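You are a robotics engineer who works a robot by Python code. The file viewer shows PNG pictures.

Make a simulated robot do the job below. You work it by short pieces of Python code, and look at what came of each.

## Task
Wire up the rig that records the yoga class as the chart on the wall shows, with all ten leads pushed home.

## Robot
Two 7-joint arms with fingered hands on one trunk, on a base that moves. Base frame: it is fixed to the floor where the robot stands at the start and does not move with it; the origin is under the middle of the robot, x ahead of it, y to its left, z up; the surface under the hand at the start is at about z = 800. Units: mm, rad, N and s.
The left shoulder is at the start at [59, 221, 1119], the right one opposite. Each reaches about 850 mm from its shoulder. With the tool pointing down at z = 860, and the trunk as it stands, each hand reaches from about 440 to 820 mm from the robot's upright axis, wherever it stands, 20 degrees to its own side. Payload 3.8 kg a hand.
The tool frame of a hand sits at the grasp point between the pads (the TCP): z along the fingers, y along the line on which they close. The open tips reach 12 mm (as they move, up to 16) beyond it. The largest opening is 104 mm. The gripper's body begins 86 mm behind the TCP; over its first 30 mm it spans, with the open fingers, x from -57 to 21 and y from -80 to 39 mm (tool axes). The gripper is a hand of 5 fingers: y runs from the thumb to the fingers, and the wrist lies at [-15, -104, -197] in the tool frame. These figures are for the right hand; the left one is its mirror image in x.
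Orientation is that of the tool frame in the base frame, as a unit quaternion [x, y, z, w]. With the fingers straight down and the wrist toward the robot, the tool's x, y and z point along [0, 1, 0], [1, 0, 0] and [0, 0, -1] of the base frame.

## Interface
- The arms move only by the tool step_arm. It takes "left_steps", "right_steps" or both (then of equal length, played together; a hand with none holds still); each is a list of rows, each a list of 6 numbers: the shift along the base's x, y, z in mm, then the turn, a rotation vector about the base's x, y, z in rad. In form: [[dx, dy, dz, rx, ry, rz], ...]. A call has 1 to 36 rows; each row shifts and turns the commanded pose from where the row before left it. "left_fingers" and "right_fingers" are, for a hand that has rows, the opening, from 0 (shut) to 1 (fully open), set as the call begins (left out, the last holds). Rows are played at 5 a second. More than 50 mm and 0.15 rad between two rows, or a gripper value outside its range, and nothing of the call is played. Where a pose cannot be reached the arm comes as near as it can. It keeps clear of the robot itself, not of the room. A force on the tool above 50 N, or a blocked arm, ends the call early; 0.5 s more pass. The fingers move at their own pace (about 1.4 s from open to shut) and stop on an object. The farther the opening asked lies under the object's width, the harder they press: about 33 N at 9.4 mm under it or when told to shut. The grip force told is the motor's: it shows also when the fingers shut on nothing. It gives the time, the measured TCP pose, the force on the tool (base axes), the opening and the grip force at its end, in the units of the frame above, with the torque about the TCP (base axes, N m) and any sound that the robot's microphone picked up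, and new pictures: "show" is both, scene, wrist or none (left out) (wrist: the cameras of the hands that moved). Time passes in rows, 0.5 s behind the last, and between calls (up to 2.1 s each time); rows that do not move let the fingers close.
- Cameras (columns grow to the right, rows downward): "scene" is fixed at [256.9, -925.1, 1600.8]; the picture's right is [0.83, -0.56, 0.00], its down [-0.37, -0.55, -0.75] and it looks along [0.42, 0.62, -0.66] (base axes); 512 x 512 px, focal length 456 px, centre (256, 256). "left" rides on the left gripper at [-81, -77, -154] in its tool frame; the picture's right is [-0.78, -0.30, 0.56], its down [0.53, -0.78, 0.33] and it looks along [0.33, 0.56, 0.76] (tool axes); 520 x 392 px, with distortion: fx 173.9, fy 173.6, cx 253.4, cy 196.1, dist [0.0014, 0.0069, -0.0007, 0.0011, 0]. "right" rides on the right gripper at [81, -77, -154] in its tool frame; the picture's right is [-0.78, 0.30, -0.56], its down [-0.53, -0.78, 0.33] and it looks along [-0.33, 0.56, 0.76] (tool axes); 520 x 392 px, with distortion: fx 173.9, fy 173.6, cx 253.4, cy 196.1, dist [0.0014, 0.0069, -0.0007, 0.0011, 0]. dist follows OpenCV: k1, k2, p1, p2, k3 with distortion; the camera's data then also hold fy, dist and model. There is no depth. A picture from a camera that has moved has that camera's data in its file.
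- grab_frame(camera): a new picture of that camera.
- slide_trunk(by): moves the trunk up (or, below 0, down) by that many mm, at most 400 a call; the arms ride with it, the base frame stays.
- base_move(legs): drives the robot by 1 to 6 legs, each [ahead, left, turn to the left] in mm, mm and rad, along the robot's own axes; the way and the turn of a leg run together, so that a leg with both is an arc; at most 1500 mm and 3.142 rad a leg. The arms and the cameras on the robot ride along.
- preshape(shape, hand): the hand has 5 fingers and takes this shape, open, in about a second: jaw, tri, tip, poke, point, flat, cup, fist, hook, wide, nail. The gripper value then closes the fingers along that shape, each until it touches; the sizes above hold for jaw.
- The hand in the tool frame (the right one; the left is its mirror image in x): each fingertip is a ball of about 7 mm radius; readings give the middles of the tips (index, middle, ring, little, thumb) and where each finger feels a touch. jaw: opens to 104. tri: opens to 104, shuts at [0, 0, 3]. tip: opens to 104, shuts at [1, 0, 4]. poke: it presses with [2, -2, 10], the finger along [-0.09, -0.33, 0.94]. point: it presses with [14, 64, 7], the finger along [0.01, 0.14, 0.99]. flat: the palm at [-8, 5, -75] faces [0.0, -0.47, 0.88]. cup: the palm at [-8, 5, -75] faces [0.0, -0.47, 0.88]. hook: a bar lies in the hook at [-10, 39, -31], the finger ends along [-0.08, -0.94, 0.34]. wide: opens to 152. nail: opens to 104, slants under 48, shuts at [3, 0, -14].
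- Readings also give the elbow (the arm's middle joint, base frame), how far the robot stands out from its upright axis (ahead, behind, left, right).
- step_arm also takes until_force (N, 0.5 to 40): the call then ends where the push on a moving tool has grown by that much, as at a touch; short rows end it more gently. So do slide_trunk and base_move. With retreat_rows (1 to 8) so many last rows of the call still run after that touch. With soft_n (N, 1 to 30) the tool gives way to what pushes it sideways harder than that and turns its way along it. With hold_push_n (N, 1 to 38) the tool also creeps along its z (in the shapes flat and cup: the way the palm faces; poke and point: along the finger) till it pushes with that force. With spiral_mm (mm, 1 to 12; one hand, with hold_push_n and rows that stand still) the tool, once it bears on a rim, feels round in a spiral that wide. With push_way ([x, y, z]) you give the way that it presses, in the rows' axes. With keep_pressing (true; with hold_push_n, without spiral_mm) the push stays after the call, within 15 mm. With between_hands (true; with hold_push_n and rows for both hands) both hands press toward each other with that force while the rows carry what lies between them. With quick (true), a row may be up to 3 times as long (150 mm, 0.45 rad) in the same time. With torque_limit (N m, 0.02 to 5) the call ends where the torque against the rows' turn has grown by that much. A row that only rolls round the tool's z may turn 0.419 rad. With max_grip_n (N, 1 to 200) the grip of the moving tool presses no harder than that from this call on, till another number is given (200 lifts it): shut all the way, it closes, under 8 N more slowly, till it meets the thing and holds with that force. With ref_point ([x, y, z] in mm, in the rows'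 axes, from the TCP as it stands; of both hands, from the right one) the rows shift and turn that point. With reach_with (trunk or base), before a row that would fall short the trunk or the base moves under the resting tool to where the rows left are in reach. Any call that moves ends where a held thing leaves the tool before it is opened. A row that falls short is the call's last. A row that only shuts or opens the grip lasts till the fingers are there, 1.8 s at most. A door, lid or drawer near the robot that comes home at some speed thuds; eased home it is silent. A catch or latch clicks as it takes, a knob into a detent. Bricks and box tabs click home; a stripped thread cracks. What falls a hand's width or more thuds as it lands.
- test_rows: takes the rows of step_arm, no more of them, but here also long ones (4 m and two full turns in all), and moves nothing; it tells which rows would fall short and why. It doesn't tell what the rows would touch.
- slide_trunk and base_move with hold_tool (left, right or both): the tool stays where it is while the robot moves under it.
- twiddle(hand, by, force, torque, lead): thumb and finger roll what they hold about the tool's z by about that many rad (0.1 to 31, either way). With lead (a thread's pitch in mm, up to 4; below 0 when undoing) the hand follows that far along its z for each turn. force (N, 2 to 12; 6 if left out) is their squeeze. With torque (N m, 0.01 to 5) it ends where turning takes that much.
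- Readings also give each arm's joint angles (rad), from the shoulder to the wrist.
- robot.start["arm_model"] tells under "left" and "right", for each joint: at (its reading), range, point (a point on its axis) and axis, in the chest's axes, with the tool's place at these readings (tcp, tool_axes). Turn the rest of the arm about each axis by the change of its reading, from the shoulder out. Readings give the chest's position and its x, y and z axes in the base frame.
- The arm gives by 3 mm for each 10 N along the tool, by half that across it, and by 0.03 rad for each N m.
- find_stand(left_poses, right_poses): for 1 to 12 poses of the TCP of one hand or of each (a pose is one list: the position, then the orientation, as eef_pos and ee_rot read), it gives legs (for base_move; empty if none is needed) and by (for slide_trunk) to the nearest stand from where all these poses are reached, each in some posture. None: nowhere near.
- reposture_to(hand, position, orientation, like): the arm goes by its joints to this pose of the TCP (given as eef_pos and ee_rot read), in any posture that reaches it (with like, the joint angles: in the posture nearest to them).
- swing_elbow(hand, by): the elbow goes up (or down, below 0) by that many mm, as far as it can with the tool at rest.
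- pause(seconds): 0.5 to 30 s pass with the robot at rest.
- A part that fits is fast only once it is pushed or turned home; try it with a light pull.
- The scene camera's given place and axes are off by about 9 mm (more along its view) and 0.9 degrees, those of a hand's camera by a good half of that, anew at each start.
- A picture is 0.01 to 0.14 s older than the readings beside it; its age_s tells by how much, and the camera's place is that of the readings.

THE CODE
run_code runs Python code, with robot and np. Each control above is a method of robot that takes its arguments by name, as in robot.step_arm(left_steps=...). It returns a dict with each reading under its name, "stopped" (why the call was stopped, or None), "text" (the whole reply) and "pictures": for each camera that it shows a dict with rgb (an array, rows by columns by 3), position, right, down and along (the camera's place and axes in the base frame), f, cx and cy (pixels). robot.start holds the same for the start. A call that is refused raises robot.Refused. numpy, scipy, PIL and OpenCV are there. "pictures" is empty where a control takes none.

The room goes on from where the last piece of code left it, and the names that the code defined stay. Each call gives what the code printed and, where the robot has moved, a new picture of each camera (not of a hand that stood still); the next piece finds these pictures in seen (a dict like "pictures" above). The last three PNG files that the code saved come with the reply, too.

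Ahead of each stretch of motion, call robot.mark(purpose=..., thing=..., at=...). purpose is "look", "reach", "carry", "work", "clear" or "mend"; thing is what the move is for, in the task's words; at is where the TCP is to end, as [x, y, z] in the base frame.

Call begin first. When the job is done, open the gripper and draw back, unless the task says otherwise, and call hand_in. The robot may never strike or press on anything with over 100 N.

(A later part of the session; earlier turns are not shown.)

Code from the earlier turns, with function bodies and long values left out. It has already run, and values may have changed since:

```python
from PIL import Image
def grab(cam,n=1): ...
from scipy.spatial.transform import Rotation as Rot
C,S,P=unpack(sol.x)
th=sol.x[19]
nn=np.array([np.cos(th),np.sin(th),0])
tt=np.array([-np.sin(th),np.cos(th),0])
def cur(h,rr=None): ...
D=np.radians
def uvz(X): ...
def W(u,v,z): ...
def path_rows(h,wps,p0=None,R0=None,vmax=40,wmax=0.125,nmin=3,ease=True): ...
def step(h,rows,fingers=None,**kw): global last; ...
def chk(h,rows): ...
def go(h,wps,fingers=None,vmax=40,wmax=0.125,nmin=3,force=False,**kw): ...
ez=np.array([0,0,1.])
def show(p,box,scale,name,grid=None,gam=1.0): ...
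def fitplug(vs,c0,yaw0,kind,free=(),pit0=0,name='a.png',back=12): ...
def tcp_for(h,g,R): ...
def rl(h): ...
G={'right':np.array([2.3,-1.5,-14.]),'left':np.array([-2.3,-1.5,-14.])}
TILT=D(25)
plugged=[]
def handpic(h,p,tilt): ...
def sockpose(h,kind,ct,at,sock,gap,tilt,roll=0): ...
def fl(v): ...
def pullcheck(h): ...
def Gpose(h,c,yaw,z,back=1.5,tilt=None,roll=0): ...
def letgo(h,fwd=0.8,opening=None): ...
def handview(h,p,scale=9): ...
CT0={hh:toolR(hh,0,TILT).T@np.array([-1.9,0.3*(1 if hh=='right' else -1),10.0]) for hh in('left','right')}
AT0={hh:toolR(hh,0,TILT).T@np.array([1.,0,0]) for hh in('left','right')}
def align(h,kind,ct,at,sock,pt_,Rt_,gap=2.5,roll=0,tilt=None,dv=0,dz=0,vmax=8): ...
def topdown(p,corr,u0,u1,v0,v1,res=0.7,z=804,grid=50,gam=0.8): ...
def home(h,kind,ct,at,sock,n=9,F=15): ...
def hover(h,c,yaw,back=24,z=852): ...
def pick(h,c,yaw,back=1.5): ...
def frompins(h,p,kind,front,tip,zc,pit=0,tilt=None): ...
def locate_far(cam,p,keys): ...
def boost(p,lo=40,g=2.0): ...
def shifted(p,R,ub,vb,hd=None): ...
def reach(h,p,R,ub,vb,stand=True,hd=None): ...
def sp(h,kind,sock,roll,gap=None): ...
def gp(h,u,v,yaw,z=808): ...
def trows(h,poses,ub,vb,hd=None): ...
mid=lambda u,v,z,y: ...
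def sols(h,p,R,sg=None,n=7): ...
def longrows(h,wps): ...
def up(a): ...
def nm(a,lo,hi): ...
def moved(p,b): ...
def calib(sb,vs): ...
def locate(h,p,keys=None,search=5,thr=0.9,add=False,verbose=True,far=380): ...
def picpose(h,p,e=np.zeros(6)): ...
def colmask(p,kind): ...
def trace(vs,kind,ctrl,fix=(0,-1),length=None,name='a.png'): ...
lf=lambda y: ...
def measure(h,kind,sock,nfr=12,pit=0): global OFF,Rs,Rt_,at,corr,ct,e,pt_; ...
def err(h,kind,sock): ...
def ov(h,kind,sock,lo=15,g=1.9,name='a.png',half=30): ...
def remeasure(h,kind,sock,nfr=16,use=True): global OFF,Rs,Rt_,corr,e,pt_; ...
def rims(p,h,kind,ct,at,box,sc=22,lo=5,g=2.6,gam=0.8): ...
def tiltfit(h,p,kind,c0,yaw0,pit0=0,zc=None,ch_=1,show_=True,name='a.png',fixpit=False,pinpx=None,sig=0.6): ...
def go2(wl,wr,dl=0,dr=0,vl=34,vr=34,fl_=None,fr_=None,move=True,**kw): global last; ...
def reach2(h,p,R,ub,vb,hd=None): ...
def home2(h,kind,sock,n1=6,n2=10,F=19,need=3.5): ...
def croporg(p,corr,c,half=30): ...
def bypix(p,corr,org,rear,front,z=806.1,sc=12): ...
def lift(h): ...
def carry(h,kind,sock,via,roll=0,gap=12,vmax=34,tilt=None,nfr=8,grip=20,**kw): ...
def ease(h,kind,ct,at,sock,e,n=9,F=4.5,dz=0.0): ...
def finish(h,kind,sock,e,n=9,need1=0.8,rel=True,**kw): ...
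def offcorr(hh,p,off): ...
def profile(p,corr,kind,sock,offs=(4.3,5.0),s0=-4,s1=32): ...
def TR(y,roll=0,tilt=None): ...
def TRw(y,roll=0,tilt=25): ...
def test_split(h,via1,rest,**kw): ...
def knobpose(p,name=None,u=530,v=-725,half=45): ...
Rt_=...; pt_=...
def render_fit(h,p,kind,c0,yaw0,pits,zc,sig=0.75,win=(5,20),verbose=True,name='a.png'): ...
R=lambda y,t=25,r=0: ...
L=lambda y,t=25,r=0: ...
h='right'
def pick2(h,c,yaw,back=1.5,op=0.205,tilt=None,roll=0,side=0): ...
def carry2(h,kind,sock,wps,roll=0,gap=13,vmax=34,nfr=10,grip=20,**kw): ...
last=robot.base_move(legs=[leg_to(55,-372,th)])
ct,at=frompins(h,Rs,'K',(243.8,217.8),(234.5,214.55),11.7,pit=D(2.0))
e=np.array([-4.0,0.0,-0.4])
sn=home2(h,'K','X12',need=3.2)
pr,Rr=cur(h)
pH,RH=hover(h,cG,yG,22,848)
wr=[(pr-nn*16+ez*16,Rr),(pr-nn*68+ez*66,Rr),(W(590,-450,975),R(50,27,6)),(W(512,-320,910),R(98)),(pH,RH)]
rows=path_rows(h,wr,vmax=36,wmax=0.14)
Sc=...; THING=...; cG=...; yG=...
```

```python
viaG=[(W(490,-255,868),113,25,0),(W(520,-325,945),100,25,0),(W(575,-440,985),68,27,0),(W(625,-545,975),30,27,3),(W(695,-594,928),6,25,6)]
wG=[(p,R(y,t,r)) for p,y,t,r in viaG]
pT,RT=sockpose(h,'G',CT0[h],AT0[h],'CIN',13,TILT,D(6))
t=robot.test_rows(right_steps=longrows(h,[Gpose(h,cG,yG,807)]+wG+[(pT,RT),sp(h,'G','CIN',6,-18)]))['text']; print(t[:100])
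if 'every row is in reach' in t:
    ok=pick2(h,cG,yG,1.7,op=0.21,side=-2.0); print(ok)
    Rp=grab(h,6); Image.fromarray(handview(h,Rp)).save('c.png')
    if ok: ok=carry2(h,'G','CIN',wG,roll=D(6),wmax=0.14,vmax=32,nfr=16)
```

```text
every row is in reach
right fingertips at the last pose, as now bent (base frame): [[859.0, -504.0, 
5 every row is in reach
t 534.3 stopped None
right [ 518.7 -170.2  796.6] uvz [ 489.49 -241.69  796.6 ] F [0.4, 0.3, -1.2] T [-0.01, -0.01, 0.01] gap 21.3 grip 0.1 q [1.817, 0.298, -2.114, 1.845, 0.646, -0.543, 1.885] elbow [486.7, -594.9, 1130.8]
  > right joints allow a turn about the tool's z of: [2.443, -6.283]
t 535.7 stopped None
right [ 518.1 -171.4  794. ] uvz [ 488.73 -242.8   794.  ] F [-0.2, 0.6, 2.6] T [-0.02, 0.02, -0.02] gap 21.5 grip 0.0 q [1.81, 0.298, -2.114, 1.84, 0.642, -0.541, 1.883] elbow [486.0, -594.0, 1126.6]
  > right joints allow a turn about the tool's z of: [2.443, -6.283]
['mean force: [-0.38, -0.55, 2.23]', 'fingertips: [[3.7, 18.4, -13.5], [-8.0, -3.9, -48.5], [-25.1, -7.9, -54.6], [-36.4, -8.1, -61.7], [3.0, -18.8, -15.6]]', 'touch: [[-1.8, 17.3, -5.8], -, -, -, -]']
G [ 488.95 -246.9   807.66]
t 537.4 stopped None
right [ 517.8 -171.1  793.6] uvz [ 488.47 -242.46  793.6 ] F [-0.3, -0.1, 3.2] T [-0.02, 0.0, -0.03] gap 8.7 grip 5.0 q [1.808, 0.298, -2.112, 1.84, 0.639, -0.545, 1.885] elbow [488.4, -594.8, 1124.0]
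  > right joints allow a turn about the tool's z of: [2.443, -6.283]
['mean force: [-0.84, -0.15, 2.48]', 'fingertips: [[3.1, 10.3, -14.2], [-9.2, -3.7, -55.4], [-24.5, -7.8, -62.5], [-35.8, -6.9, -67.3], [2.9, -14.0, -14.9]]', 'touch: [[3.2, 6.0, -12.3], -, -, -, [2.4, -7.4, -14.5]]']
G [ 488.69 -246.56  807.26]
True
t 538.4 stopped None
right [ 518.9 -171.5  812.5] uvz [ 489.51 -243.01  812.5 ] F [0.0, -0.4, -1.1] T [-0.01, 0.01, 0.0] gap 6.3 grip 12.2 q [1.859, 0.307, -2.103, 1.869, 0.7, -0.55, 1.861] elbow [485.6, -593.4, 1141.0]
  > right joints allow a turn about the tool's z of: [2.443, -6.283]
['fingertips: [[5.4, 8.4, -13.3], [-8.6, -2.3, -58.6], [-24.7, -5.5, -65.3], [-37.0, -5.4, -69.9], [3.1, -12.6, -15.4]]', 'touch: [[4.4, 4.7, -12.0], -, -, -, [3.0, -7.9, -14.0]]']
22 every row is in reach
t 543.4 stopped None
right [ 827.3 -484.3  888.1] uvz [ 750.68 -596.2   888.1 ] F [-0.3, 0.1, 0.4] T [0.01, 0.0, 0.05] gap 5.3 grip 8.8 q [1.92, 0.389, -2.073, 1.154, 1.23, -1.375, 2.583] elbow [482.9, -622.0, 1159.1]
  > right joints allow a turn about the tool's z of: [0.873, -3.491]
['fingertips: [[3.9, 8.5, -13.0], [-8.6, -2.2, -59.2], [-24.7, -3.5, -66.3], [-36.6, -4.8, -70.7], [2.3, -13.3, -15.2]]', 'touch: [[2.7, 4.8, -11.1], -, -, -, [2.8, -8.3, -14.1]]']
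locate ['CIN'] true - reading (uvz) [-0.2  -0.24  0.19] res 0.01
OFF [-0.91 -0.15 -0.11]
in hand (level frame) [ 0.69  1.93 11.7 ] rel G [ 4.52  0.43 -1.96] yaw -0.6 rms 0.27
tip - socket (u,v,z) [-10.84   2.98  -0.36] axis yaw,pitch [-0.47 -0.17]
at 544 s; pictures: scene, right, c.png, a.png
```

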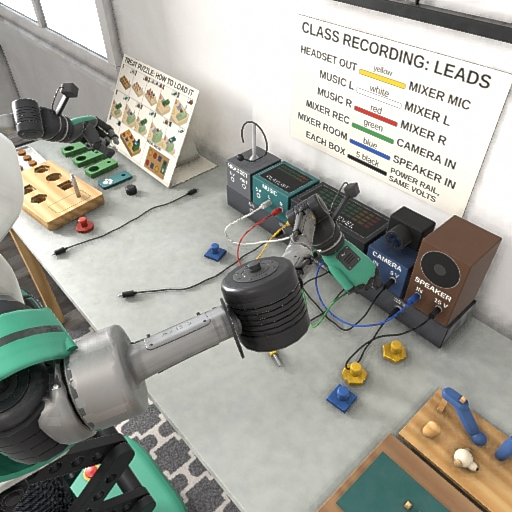

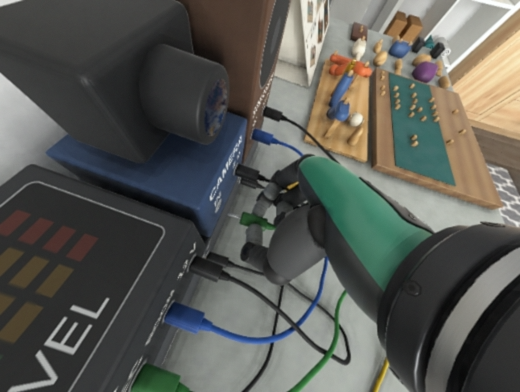

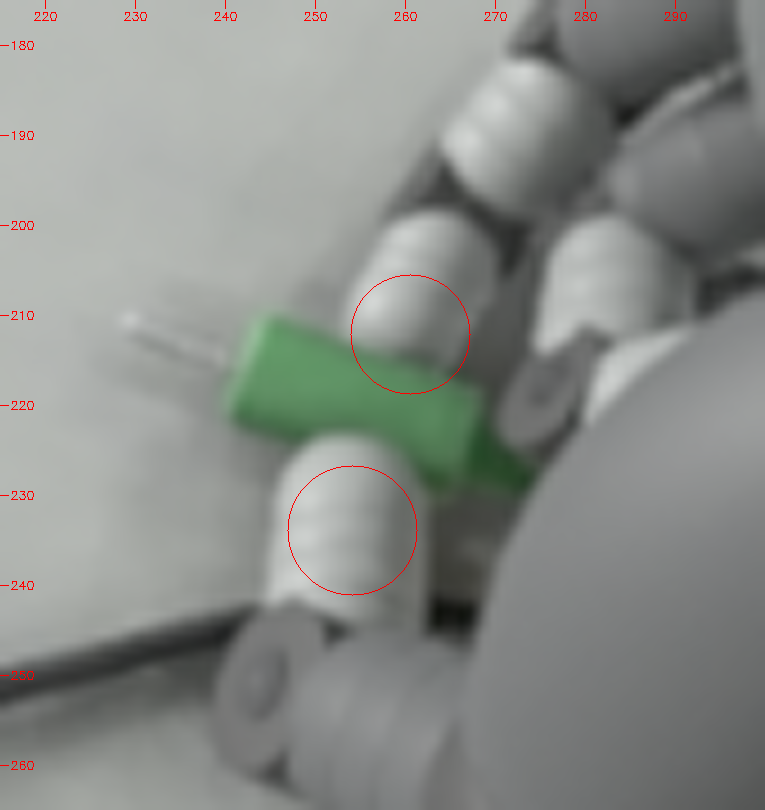

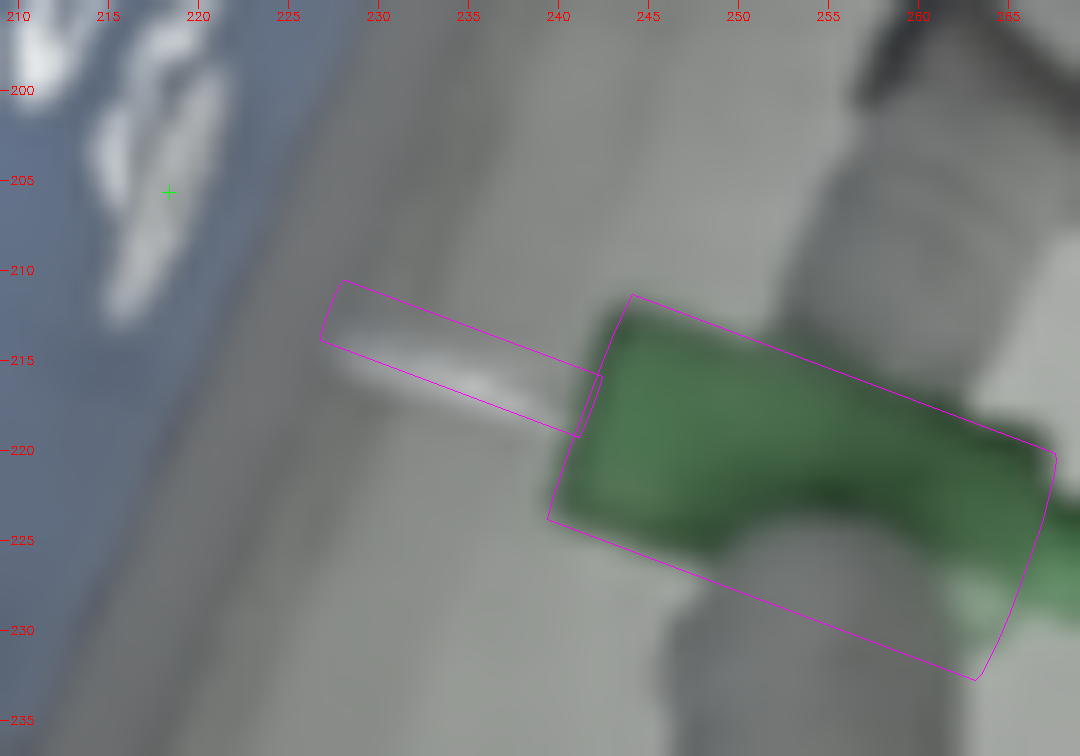

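```python
Rs=grab(h,24)
show(boost(Rs,50,2.3),(220,200,275,240),18,'c.png',grid=5,gam=0.9)
q,Rl=handpic(h,Rs,TILT); cl=Rl@ct; al=Rl@at
o=render_fit(h,Rs,'G',cl[:2],D(4),[-12,-8,-4,0,3,6,10],11.7,name=None)
show(Rs,(170,140,330,310),6,'a.png',grid=10,gam=0.65)
Sc=grab('scene',16); show(Sc,(320,240,420,330),10,'b.png',gam=0.7)
```

```text
-12 cost 4285 x,y [0.8  1.19] yaw -1.6 dr -0.13
-8 cost 4160 x,y [0.96 1.4 ] yaw -0.8 dr -0.13
-4 cost 4606 x,y [1.25 1.38] yaw 1.4 dr -0.15
0 cost 5220 x,y [1.58 1.45] yaw 2.9 dr -0.22
3 cost 6054 x,y [1.63 1.57] yaw 3.6 dr -0.25
6 cost 6930 x,y [2.15 1.46] yaw 5.8 dr -0.25
10 cost 7943 x,y [2.8  1.52] yaw 8.2 dr -0.34
at 544 s; pictures: c.png, a.png, b.png
```

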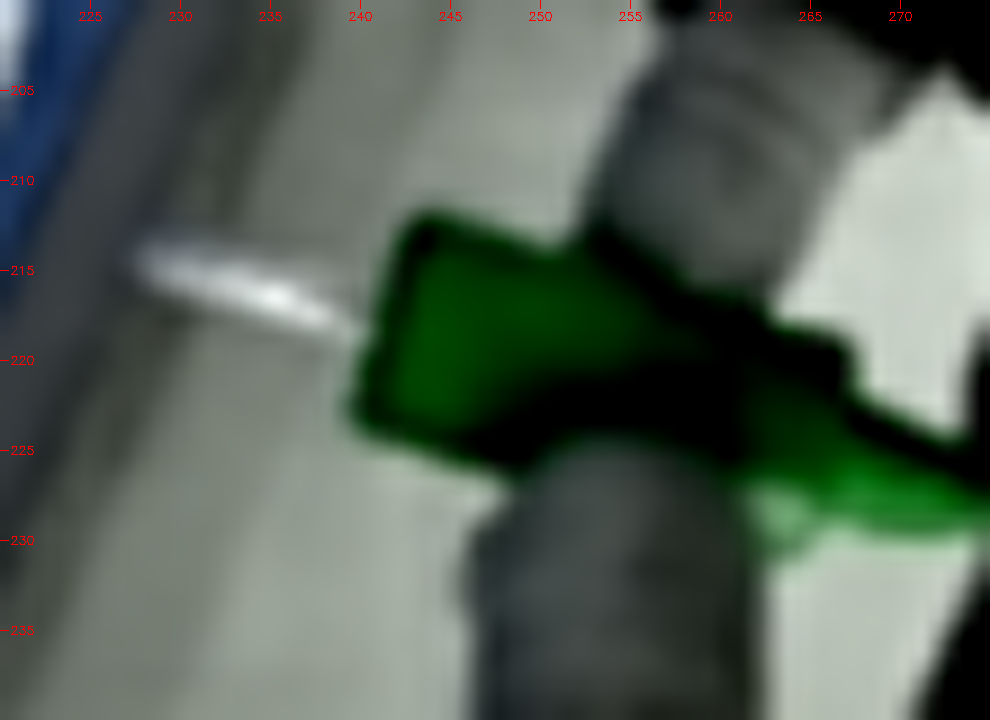

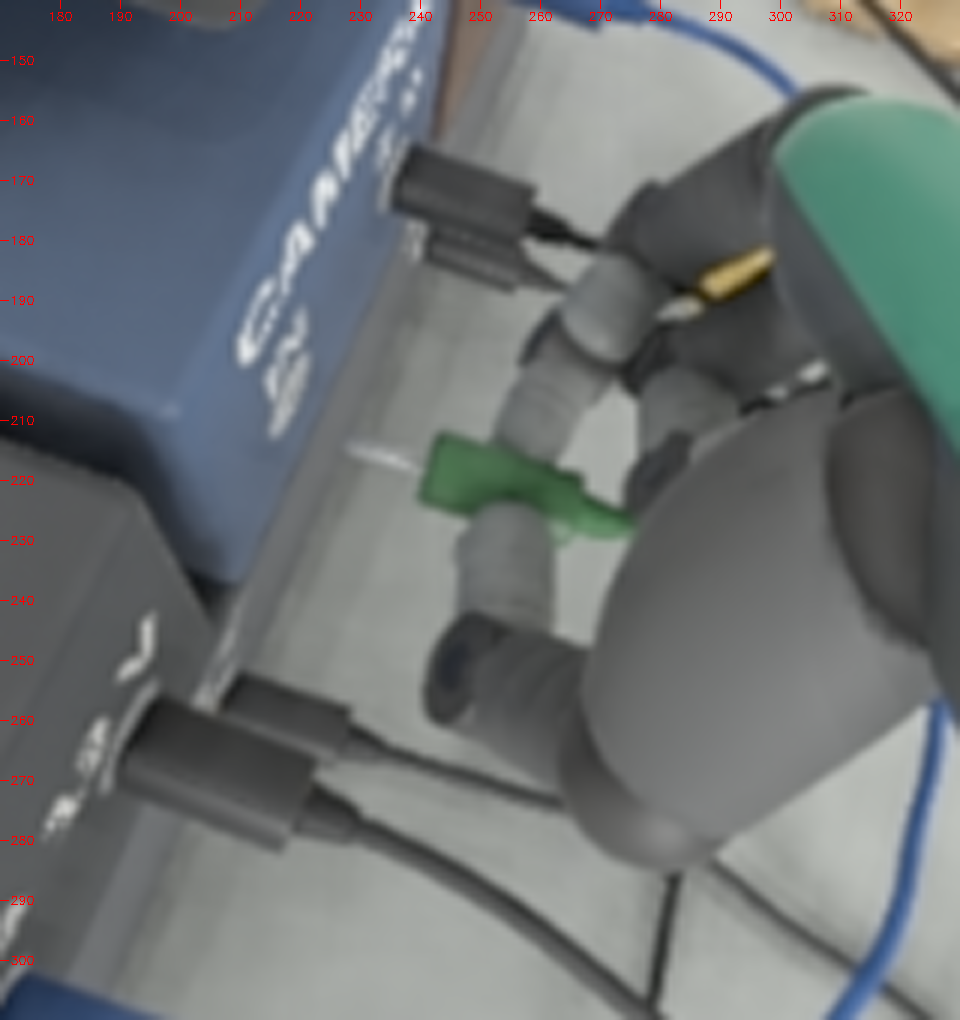

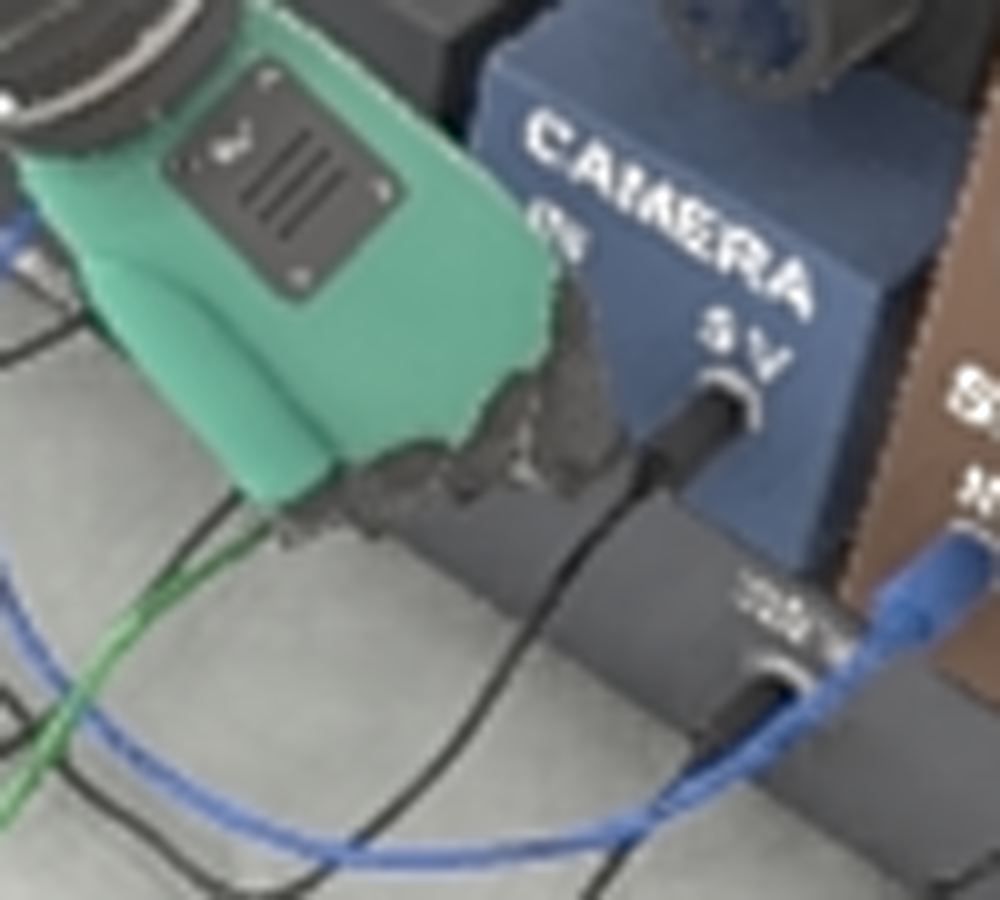

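```python
ct,at=frompins(h,Rs,'G',(241.3,217.4),(227.2,213.1),11.7,pit=D(-3.5))
e=err(h,'G','CIN')
align(h,'G',ct,at,'CIN',pt_,Rt_,gap=3.5,roll=D(-2)); rl(h)
remeasure(h,'G','CIN',16)
show(Rs,(170,140,330,310),6,'b.png',grid=10,gam=0.65)
```

```text
pin length 14.6 centre [ 1.32  1.07 11.72] yaw 1.7
tip - socket (u,v,z) [-10.28   3.36  -2.02] axis yaw,pitch [ 2.15 -3.51]
t 545.0 stopped None
right [ 836.4 -487.8  889.1] uvz [ 759.2  -600.95  889.1 ] F [-0.2, 0.2, -0.2] T [0.0, -0.01, 0.02] gap 5.3 grip 8.6 q [1.895, 0.312, -2.115, 1.108, 1.119, -1.436, 2.658] elbow [485.7, -598.9, 1151.0]
  > right joints allow a turn about the tool's z of: [0.873, -3.84]
['fingertips: [[3.9, 8.5, -13.0], [-8.6, -2.2, -59.2], [-24.7, -3.5, -66.3], [-36.6, -4.8, -70.7], [2.3, -13.3, -15.2]]', 'touch: [[3.6, 5.3, -10.1], -, -, -, [1.5, -7.9, -13.0]]']
locate ['CIN'] true - reading (uvz) [-0.58 -0.77 -1.01] res 0.01
new OFF [ 0.27 -0.44  0.29] old [-0.91 -0.15 -0.11]
tip - socket (u,v,z) [-3.44 -1.04 -0.69] axis yaw,pitch [0.14 0.2 ]
at 545 s; pictures: scene, right, a.png, b.png
```

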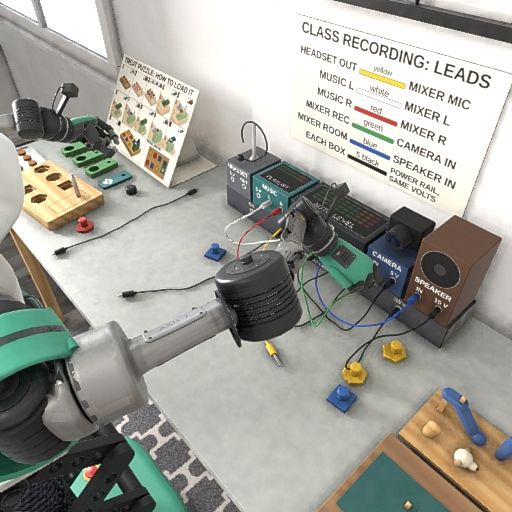

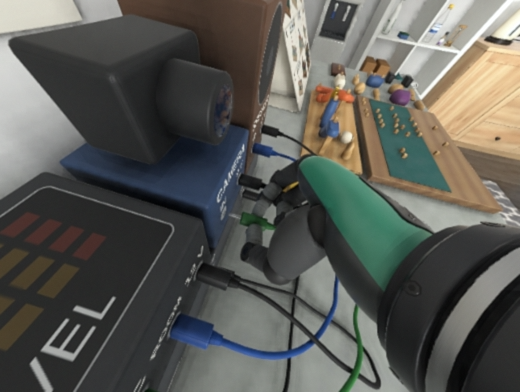

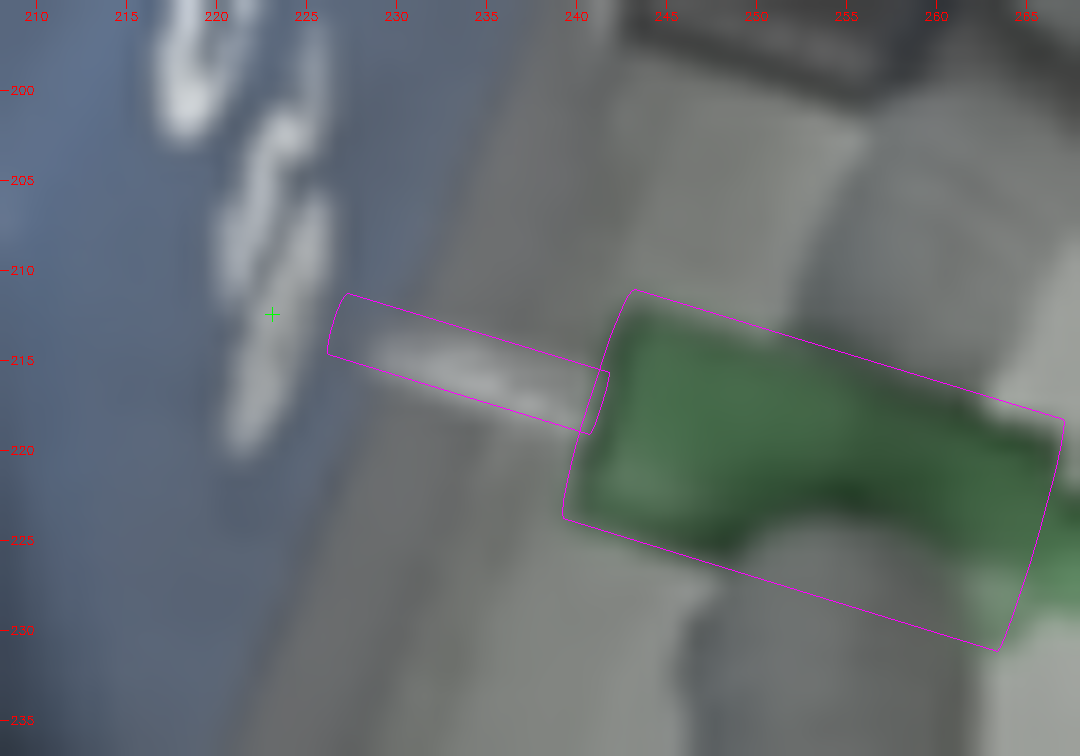

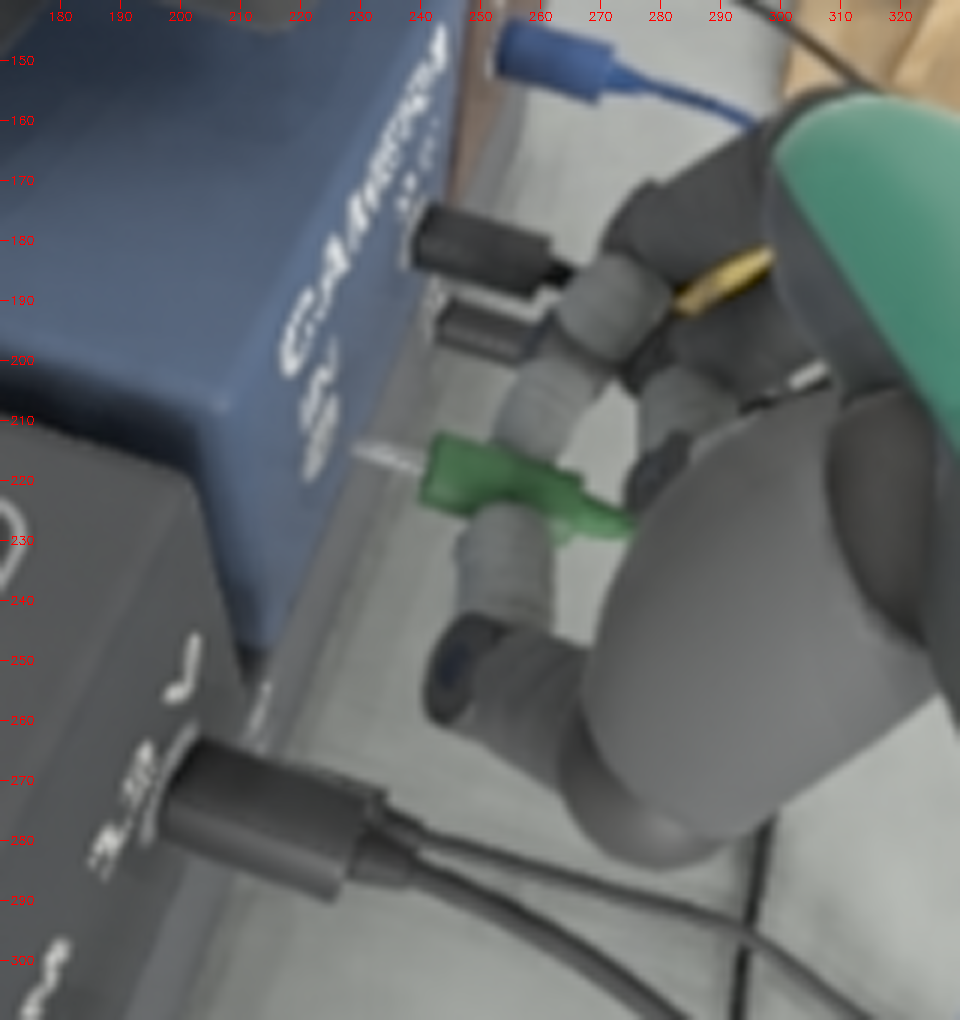

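```python
e=np.array([-3.4,-0.8,-0.5]); sn=finish(h,'G','CIN',e,need1=1.8,rel=False); print(sn)
if sn:
    pullcheck(h); plugged.append('CIN'); letgo(h,opening=0.2); rl(h)
print(plugged)
```

```text
t 547.5 stopped None
right [ 844.  -486.3  889.8] uvz [ 766.93 -600.53  889.8 ] F [-2.3, -1.1, -0.8] T [0.01, 0.01, -0.04] gap 5.9 grip 11.5 q [1.88, 0.288, -2.107, 1.049, 1.122, -1.426, 2.63] elbow [483.3, -596.6, 1147.9]
  > right joints allow a turn about the tool's z of: [0.698, -3.665]
['mean force: [-0.79, -0.64, -0.41]', 'fingertips: [[3.9, 8.5, -13.0], [-9.3, -1.7, -58.5], [-24.6, -5.2, -64.6], [-37.2, -6.1, -70.0], [2.3, -13.3, -15.2]]', 'touch: [[4.0, 4.9, -9.8], -, -, -, [2.7, -8.2, -14.1]]']
tip by readings [5.45 0.05 1.24]
t 549.1 stopped None
right [ 849.2 -483.9  889.9] uvz [ 772.42 -598.89  889.9 ] F [-3.3, -0.4, 1.0] T [0.0, -0.05, 0.02] gap 5.2 grip 12.7 q [1.869, 0.272, -2.101, 1.012, 1.122, -1.419, 2.613] elbow [486.1, -586.0, 1143.5]
  > right joints allow a turn about the tool's z of: [0.524, -3.491]
['mean force: [-3.47, -4.39, 1.22]', 'fingertips: [[3.0, 9.3, -13.1], [-9.3, -1.7, -58.5], [-24.4, -4.4, -65.2], [-37.7, -5.2, -69.9], [4.5, -13.7, -14.4]]', 'touch: [[0.8, 3.9, -7.6], -, -, -, [0.5, -9.2, -8.6]]']
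tip by readings [10.92  1.7   1.39]
t 551.7 stopped None
right [ 858.5 -482.3  890.4] uvz [ 781.85 -598.62  890.4 ] F [-11.7, -2.6, 2.3] T [0.01, -0.07, -0.01] gap 5.6 grip 20.1 q [1.845, 0.234, -2.091, 0.92, 1.126, -1.403, 2.566] elbow [487.0, -575.8, 1138.0]
  > right joints allow a turn about the tool's z of: [0.349, -3.316]
['mean force: [-10.53, -1.32, 0.46]', 'fingertips: [[4.1, 8.3, -13.1], [-9.3, -1.7, -58.5], [-24.4, -4.4, -65.2], [-37.7, -5.2, -69.9], [1.5, -12.9, -14.8]]', 'touch: [[0.1, 5.3, -8.4], -, -, -, [0.3, -8.0, -9.5]]']
tip by readings [20.35  1.97  1.89]
t 553.5 stopped None
right [ 863.1 -482.9  891.3] uvz [ 786.32 -599.86  891.3 ] F [-17.2, -3.1, 1.5] T [0.04, -0.17, -0.02] gap 5.4 grip 21.9 q [1.829, 0.209, -2.084, 0.864, 1.127, -1.395, 2.541] elbow [488.7, -569.7, 1132.7]
  > right joints allow a turn about the tool's z of: [0.349, -3.316]
['mean force: [-14.65, -2.36, 2.33]', 'fingertips: [[2.3, 8.7, -13.5], [-9.3, -1.7, -58.5], [-24.4, -4.4, -65.2], [-37.7, -5.2, -69.9], [1.5, -12.9, -14.8]]', 'touch: [[2.6, 5.1, -8.3], -, -, -, [1.7, -7.4, -11.3]]']
tip by readings [24.84  0.66  2.74]
locate [] true - reading (uvz) [-0.66  0.44 -0.19] res None
tip - socket (u,v,z) [23.85  0.78  2.67] axis yaw,pitch [0.04 0.3 ]
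snap False
False
['P3', 'P2', 'MR', 'XMIC', 'XL', 'XR', 'P5', 'S15', 'SIN', 'ML', 'C5', 'P4', 'XREC', 'XROOM', 'X12']
at 554 s; pictures: scene, right, a.png
```

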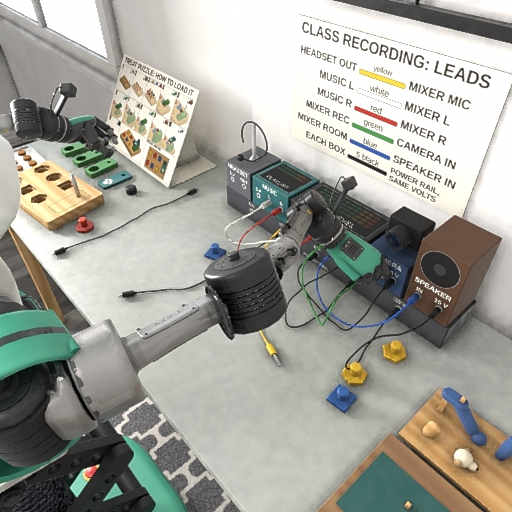

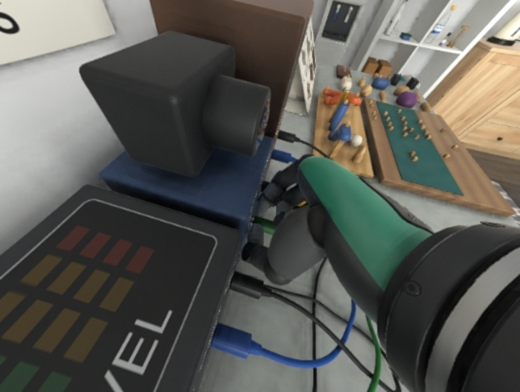

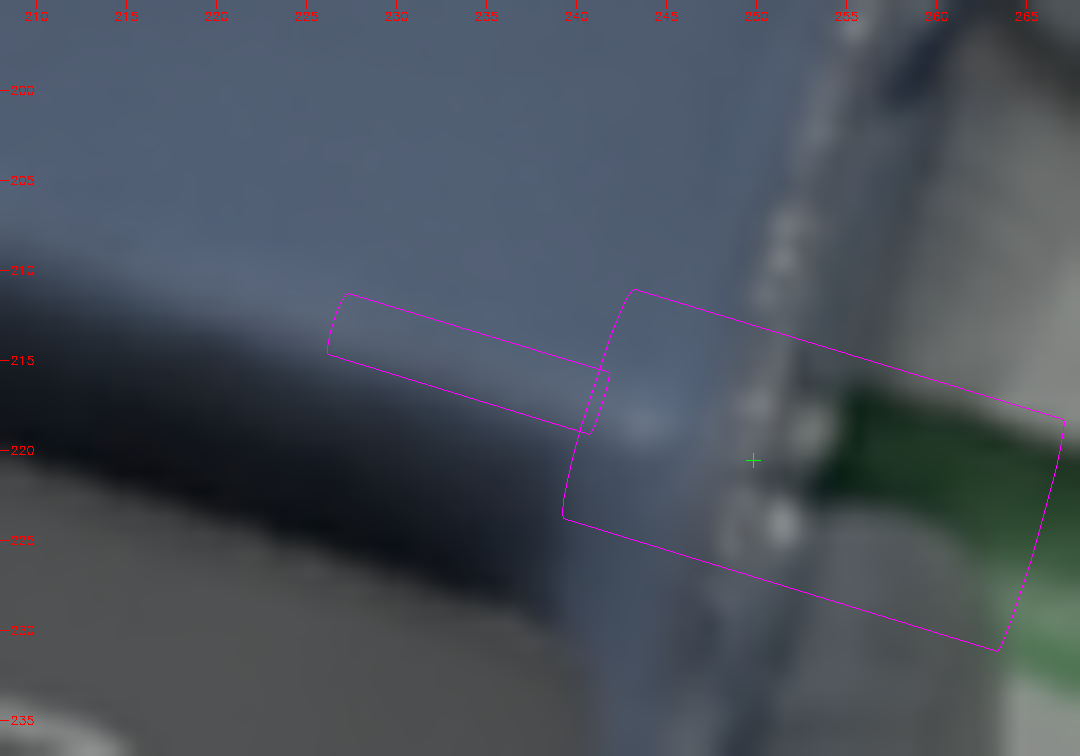

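```python
ct=np.array([2.86,-1.2,-12.3]); at=AT0[h].copy()
pT,RT=sockpose(h,'G',ct,at,'CIN',-11.3-1.0,TILT,D(-2)); pT=pT-nn*1.8-W(-0.3,-0.3,0.1)
print('target',uvz(pT),'now',uvz(cur(h)[0]))
robot.mark(purpose='mend',thing=THING,at=fl(pT))
step(h,[fl(-nn*2.5)+[0,0,0],fl(-nn*2.0)+[0,0,0],[0]*6],fingers=0.19); rl(h)
r=go(h,[(pT,RT)],vmax=6,wmax=0.04); rl(h)
Rs=grab(h,12); pb,Rb=picpose(h,Rs); print(uvz(pb))
show(Rs,(215,185,295,250),13,'a.png',grid=5,gam=0.6)
```

```text
target [ 775.44 -600.29  887.99] now [ 786.32 -599.86  891.3 ]
t 554.6 stopped None
right [ 862.6 -481.6  891.3] uvz [ 786.01 -598.51  891.3 ] F [-4.2, -0.9, 0.6] T [0.09, -0.02, 0.06] gap 23.3 grip 0.0 q [1.82, 0.232, -2.039, 0.888, 1.084, -1.415, 2.541] elbow [490.5, -573.3, 1131.9]
  > right joints allow a turn about the tool's z of: [0.349, -3.316]
['fingertips: [[3.3, 18.1, -14.8], [-8.4, -3.6, -53.0], [-25.1, -6.1, -60.6], [-37.0, -7.8, -68.6], [1.9, -20.2, -14.8]]', 'touch: [[6.1, 14.1, -7.3], -, -, -, [5.6, -14.1, -7.9]]']
4 every row is in reach
t 555.9 stopped None
right [ 854.1 -482.8  888.3] uvz [ 777.42 -598.49  888.3 ] F [-1.8, 1.9, 2.0] T [-0.1, -0.02, 0.03] gap 19.9 grip 0.1 q [1.829, 0.255, -2.023, 0.916, 1.114, -1.438, 2.475] elbow [487.1, -581.8, 1132.1]
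  > right joints allow a turn about the tool's z of: [0.349, -3.316]
['fingertips: [[3.8, 18.3, -13.1], [-8.9, -3.2, -47.7], [-25.6, -6.9, -55.7], [-35.8, -9.1, -62.5], [2.4, -18.3, -14.9]]', 'touch: [[-0.8, 40.1, -21.1], [-7.4, 2.0, -24.3], -, -, -]']
[ 776.92 -600.12  887.29]
at 556 s; pictures: scene, right, a.png
```

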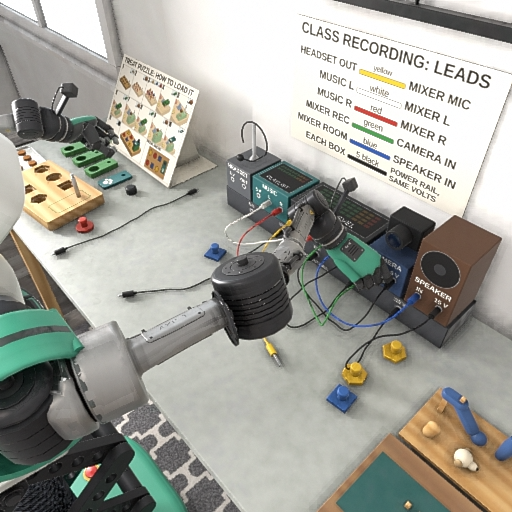

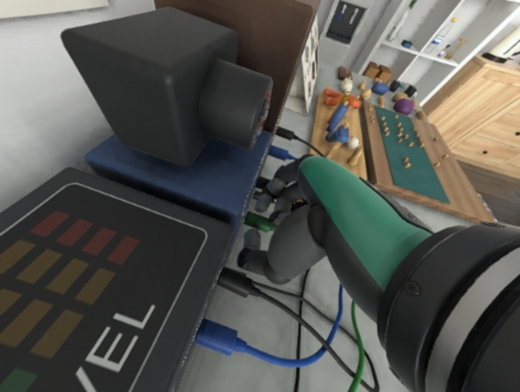

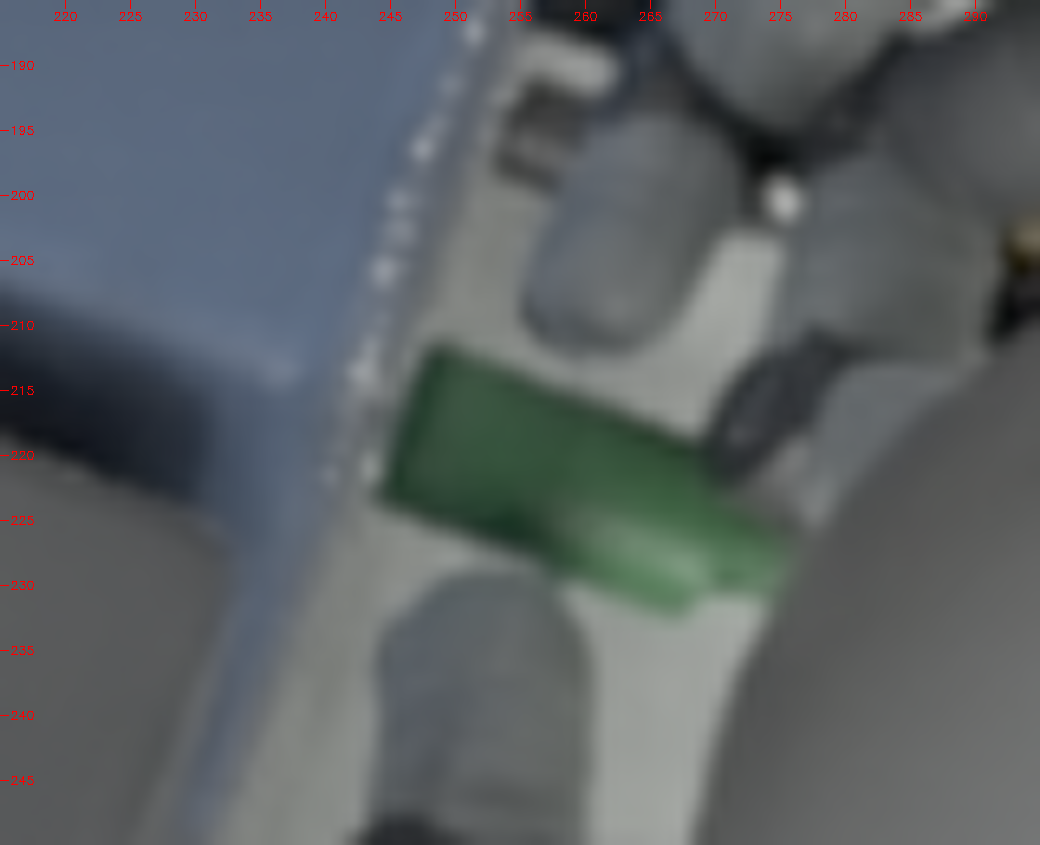

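```python
p0,R0_=cur(h); g=p0+R0_@G[h]
R2=Rot.from_rotvec(nn*D(-2)).as_matrix()@R0_; p2=tcp_for(h,g-nn*3.2+ez*0.4+tt*0.3,R2)
robot.mark(purpose='mend',thing=THING,at=fl(p2))
step(h,path_rows(h,[(p2,R2)],vmax=6,nmin=2))
step(h,[[0]*6]*3,fingers=0.0,max_grip_n=12); rl(h)
Rs=grab(h,10); show(Rs,(215,185,295,250),13,'a.png',grid=5,gam=0.6)
```

```text
t 556.9 stopped None
right [ 853.4 -486.   888. ] uvz [ 776.28 -601.56  888.  ] F [-0.5, 1.7, 0.8] T [-0.06, 0.01, 0.03] gap 19.4 grip 0.1 q [1.829, 0.248, -2.037, 0.927, 1.094, -1.456, 2.485] elbow [486.1, -580.2, 1133.6]
  > right joints allow a turn about the tool's z of: [0.349, -3.316]
t 559.4 stopped None
right [ 853.3 -486.4  887.8] uvz [ 776.12 -601.95  887.8 ] F [-1.4, 1.7, 0.4] T [-0.01, -0.01, -0.03] gap 5.8 grip 11.5 q [1.829, 0.251, -2.037, 0.93, 1.093, -1.454, 2.487] elbow [488.3, -580.5, 1132.3]
  > right joints allow a turn about the tool's z of: [0.349, -3.316]
['mean force: [-0.49, 0.57, 0.34]', 'fingertips: [[4.1, 7.8, -13.6], [-9.5, -1.4, -57.5], [-24.8, -5.3, -65.2], [-36.3, -5.7, -69.9], [2.5, -14.5, -15.6]]', 'touch: [[3.5, 3.4, -14.3], -, -, -, [2.4, -9.4, -15.3]]']
at 559 s; pictures: scene, right, a.png
```

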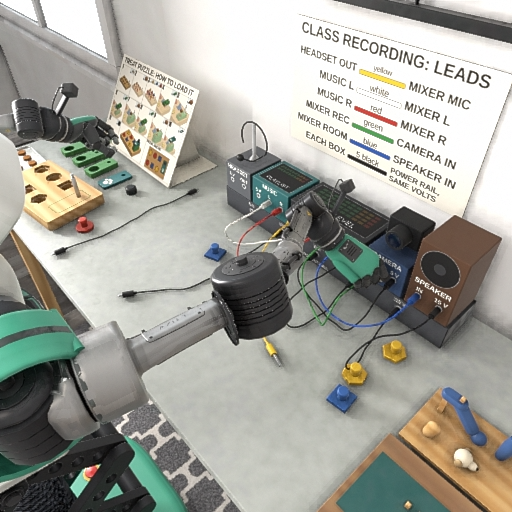

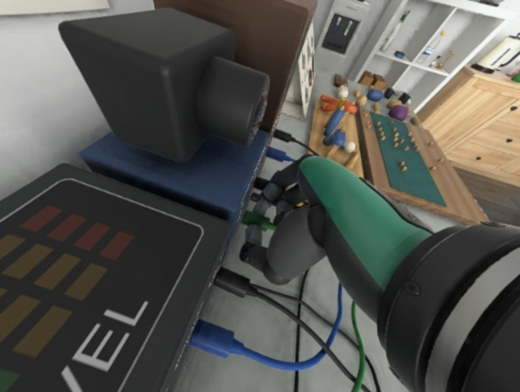

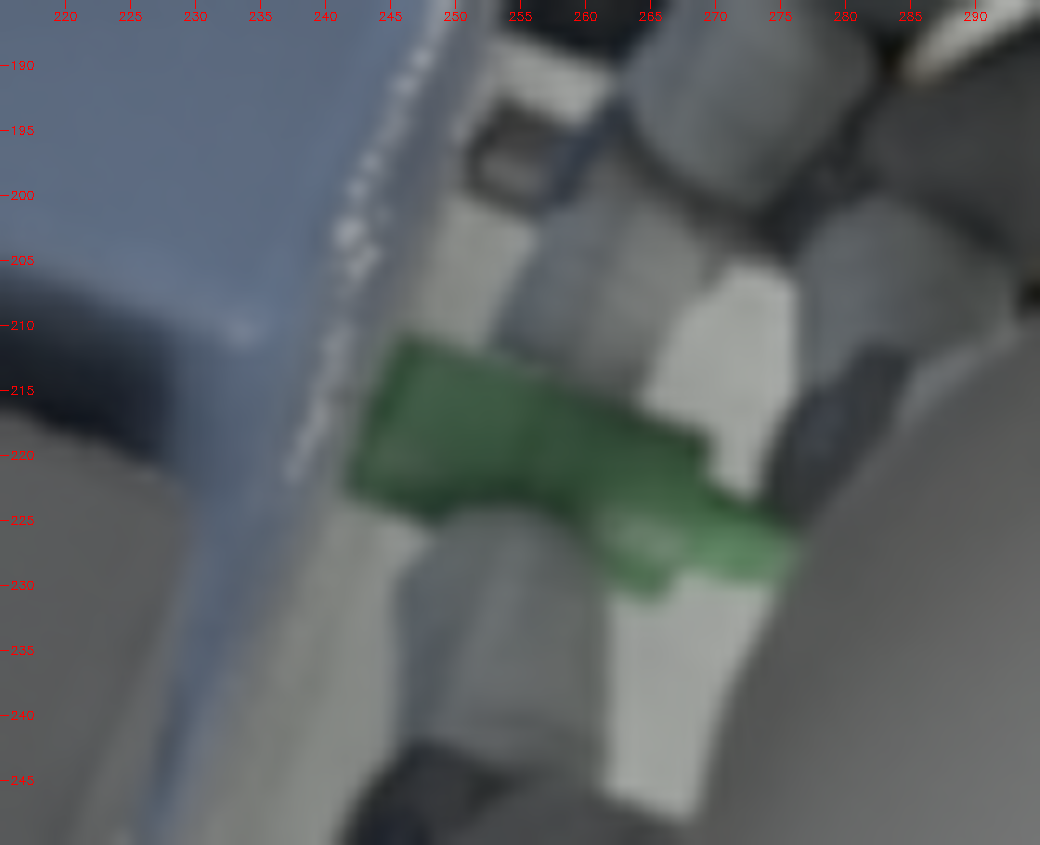

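```python
robot.mark(purpose='work',thing=THING,at=fl(cur(h)[0]+nn*3))
step(h,[[0]*6]*10,hold_push_n=20,push_way=fl(nn),max_grip_n=22); rl(h)
sn='snap' in last['text']; print(sn)
if sn: pullcheck(h); plugged.append('CIN'); letgo(h,opening=0.18); rl(h)
Rs=grab(h,10); show(Rs,(215,185,295,250),13,'a.png',grid=5,gam=0.6)
```

```text
t 561.6 stopped None
right [ 857.  -485.9  886.2] uvz [ 779.86 -601.97  886.2 ] F [-17.8, -1.6, -0.1] T [0.04, -0.23, 0.0] gap 6.2 grip 22.2 q [1.806, 0.215, -2.028, 0.848, 1.094, -1.44, 2.454] elbow [486.6, -571.0, 1124.7]
  > right joints allow a turn about the tool's z of: [0.175, -3.142]
  > heard: snap
['mean force: [-13.18, -0.06, 0.13]', 'fingertips: [[3.8, 7.8, -13.8], [-9.2, -2.9, -59.3], [-25.6, -3.6, -64.6], [-36.8, -5.3, -71.2], [-0.3, -12.9, -16.5]]', 'touch: [[3.3, 4.8, -14.1], -, -, -, [1.3, -8.7, -16.2]]']
True
t 562.8 stopped None
right [ 854.4 -487.   886.7] uvz [ 777.13 -602.69  886.7 ] F [6.3, 3.4, -0.6] T [-0.04, 0.12, -0.04] gap 5.5 grip 22.3 q [1.822, 0.25, -2.025, 0.92, 1.084, -1.456, 2.478] elbow [485.8, -579.9, 1132.0]
  > right joints allow a turn about the tool's z of: [0.349, -3.316]
moved back 2.7 mean F [-1.81, 1.55, 0.14]
t 564.5 stopped None
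right [ 853.  -486.5  887. ] uvz [ 775.81 -602.    887.  ] F [0.9, 1.8, 1.7] T [-0.1, 0.02, 0.02] gap 18.5 grip 0.1 q [1.822, 0.251, -2.023, 0.923, 1.08, -1.459, 2.48] elbow [487.0, -576.5, 1132.0]
  > right joints allow a turn about the tool's z of: [0.349, -3.316]
['fingertips: [[3.3, 16.0, -13.5], [-9.0, -4.0, -47.6], [-25.1, -6.7, -55.8], [-36.1, -8.2, -62.4], [3.0, -17.5, -14.8]]', 'touch: [[-0.8, 40.3, -20.2], -, -, -, -]']
at 565 s; pictures: scene, right, a.png
```

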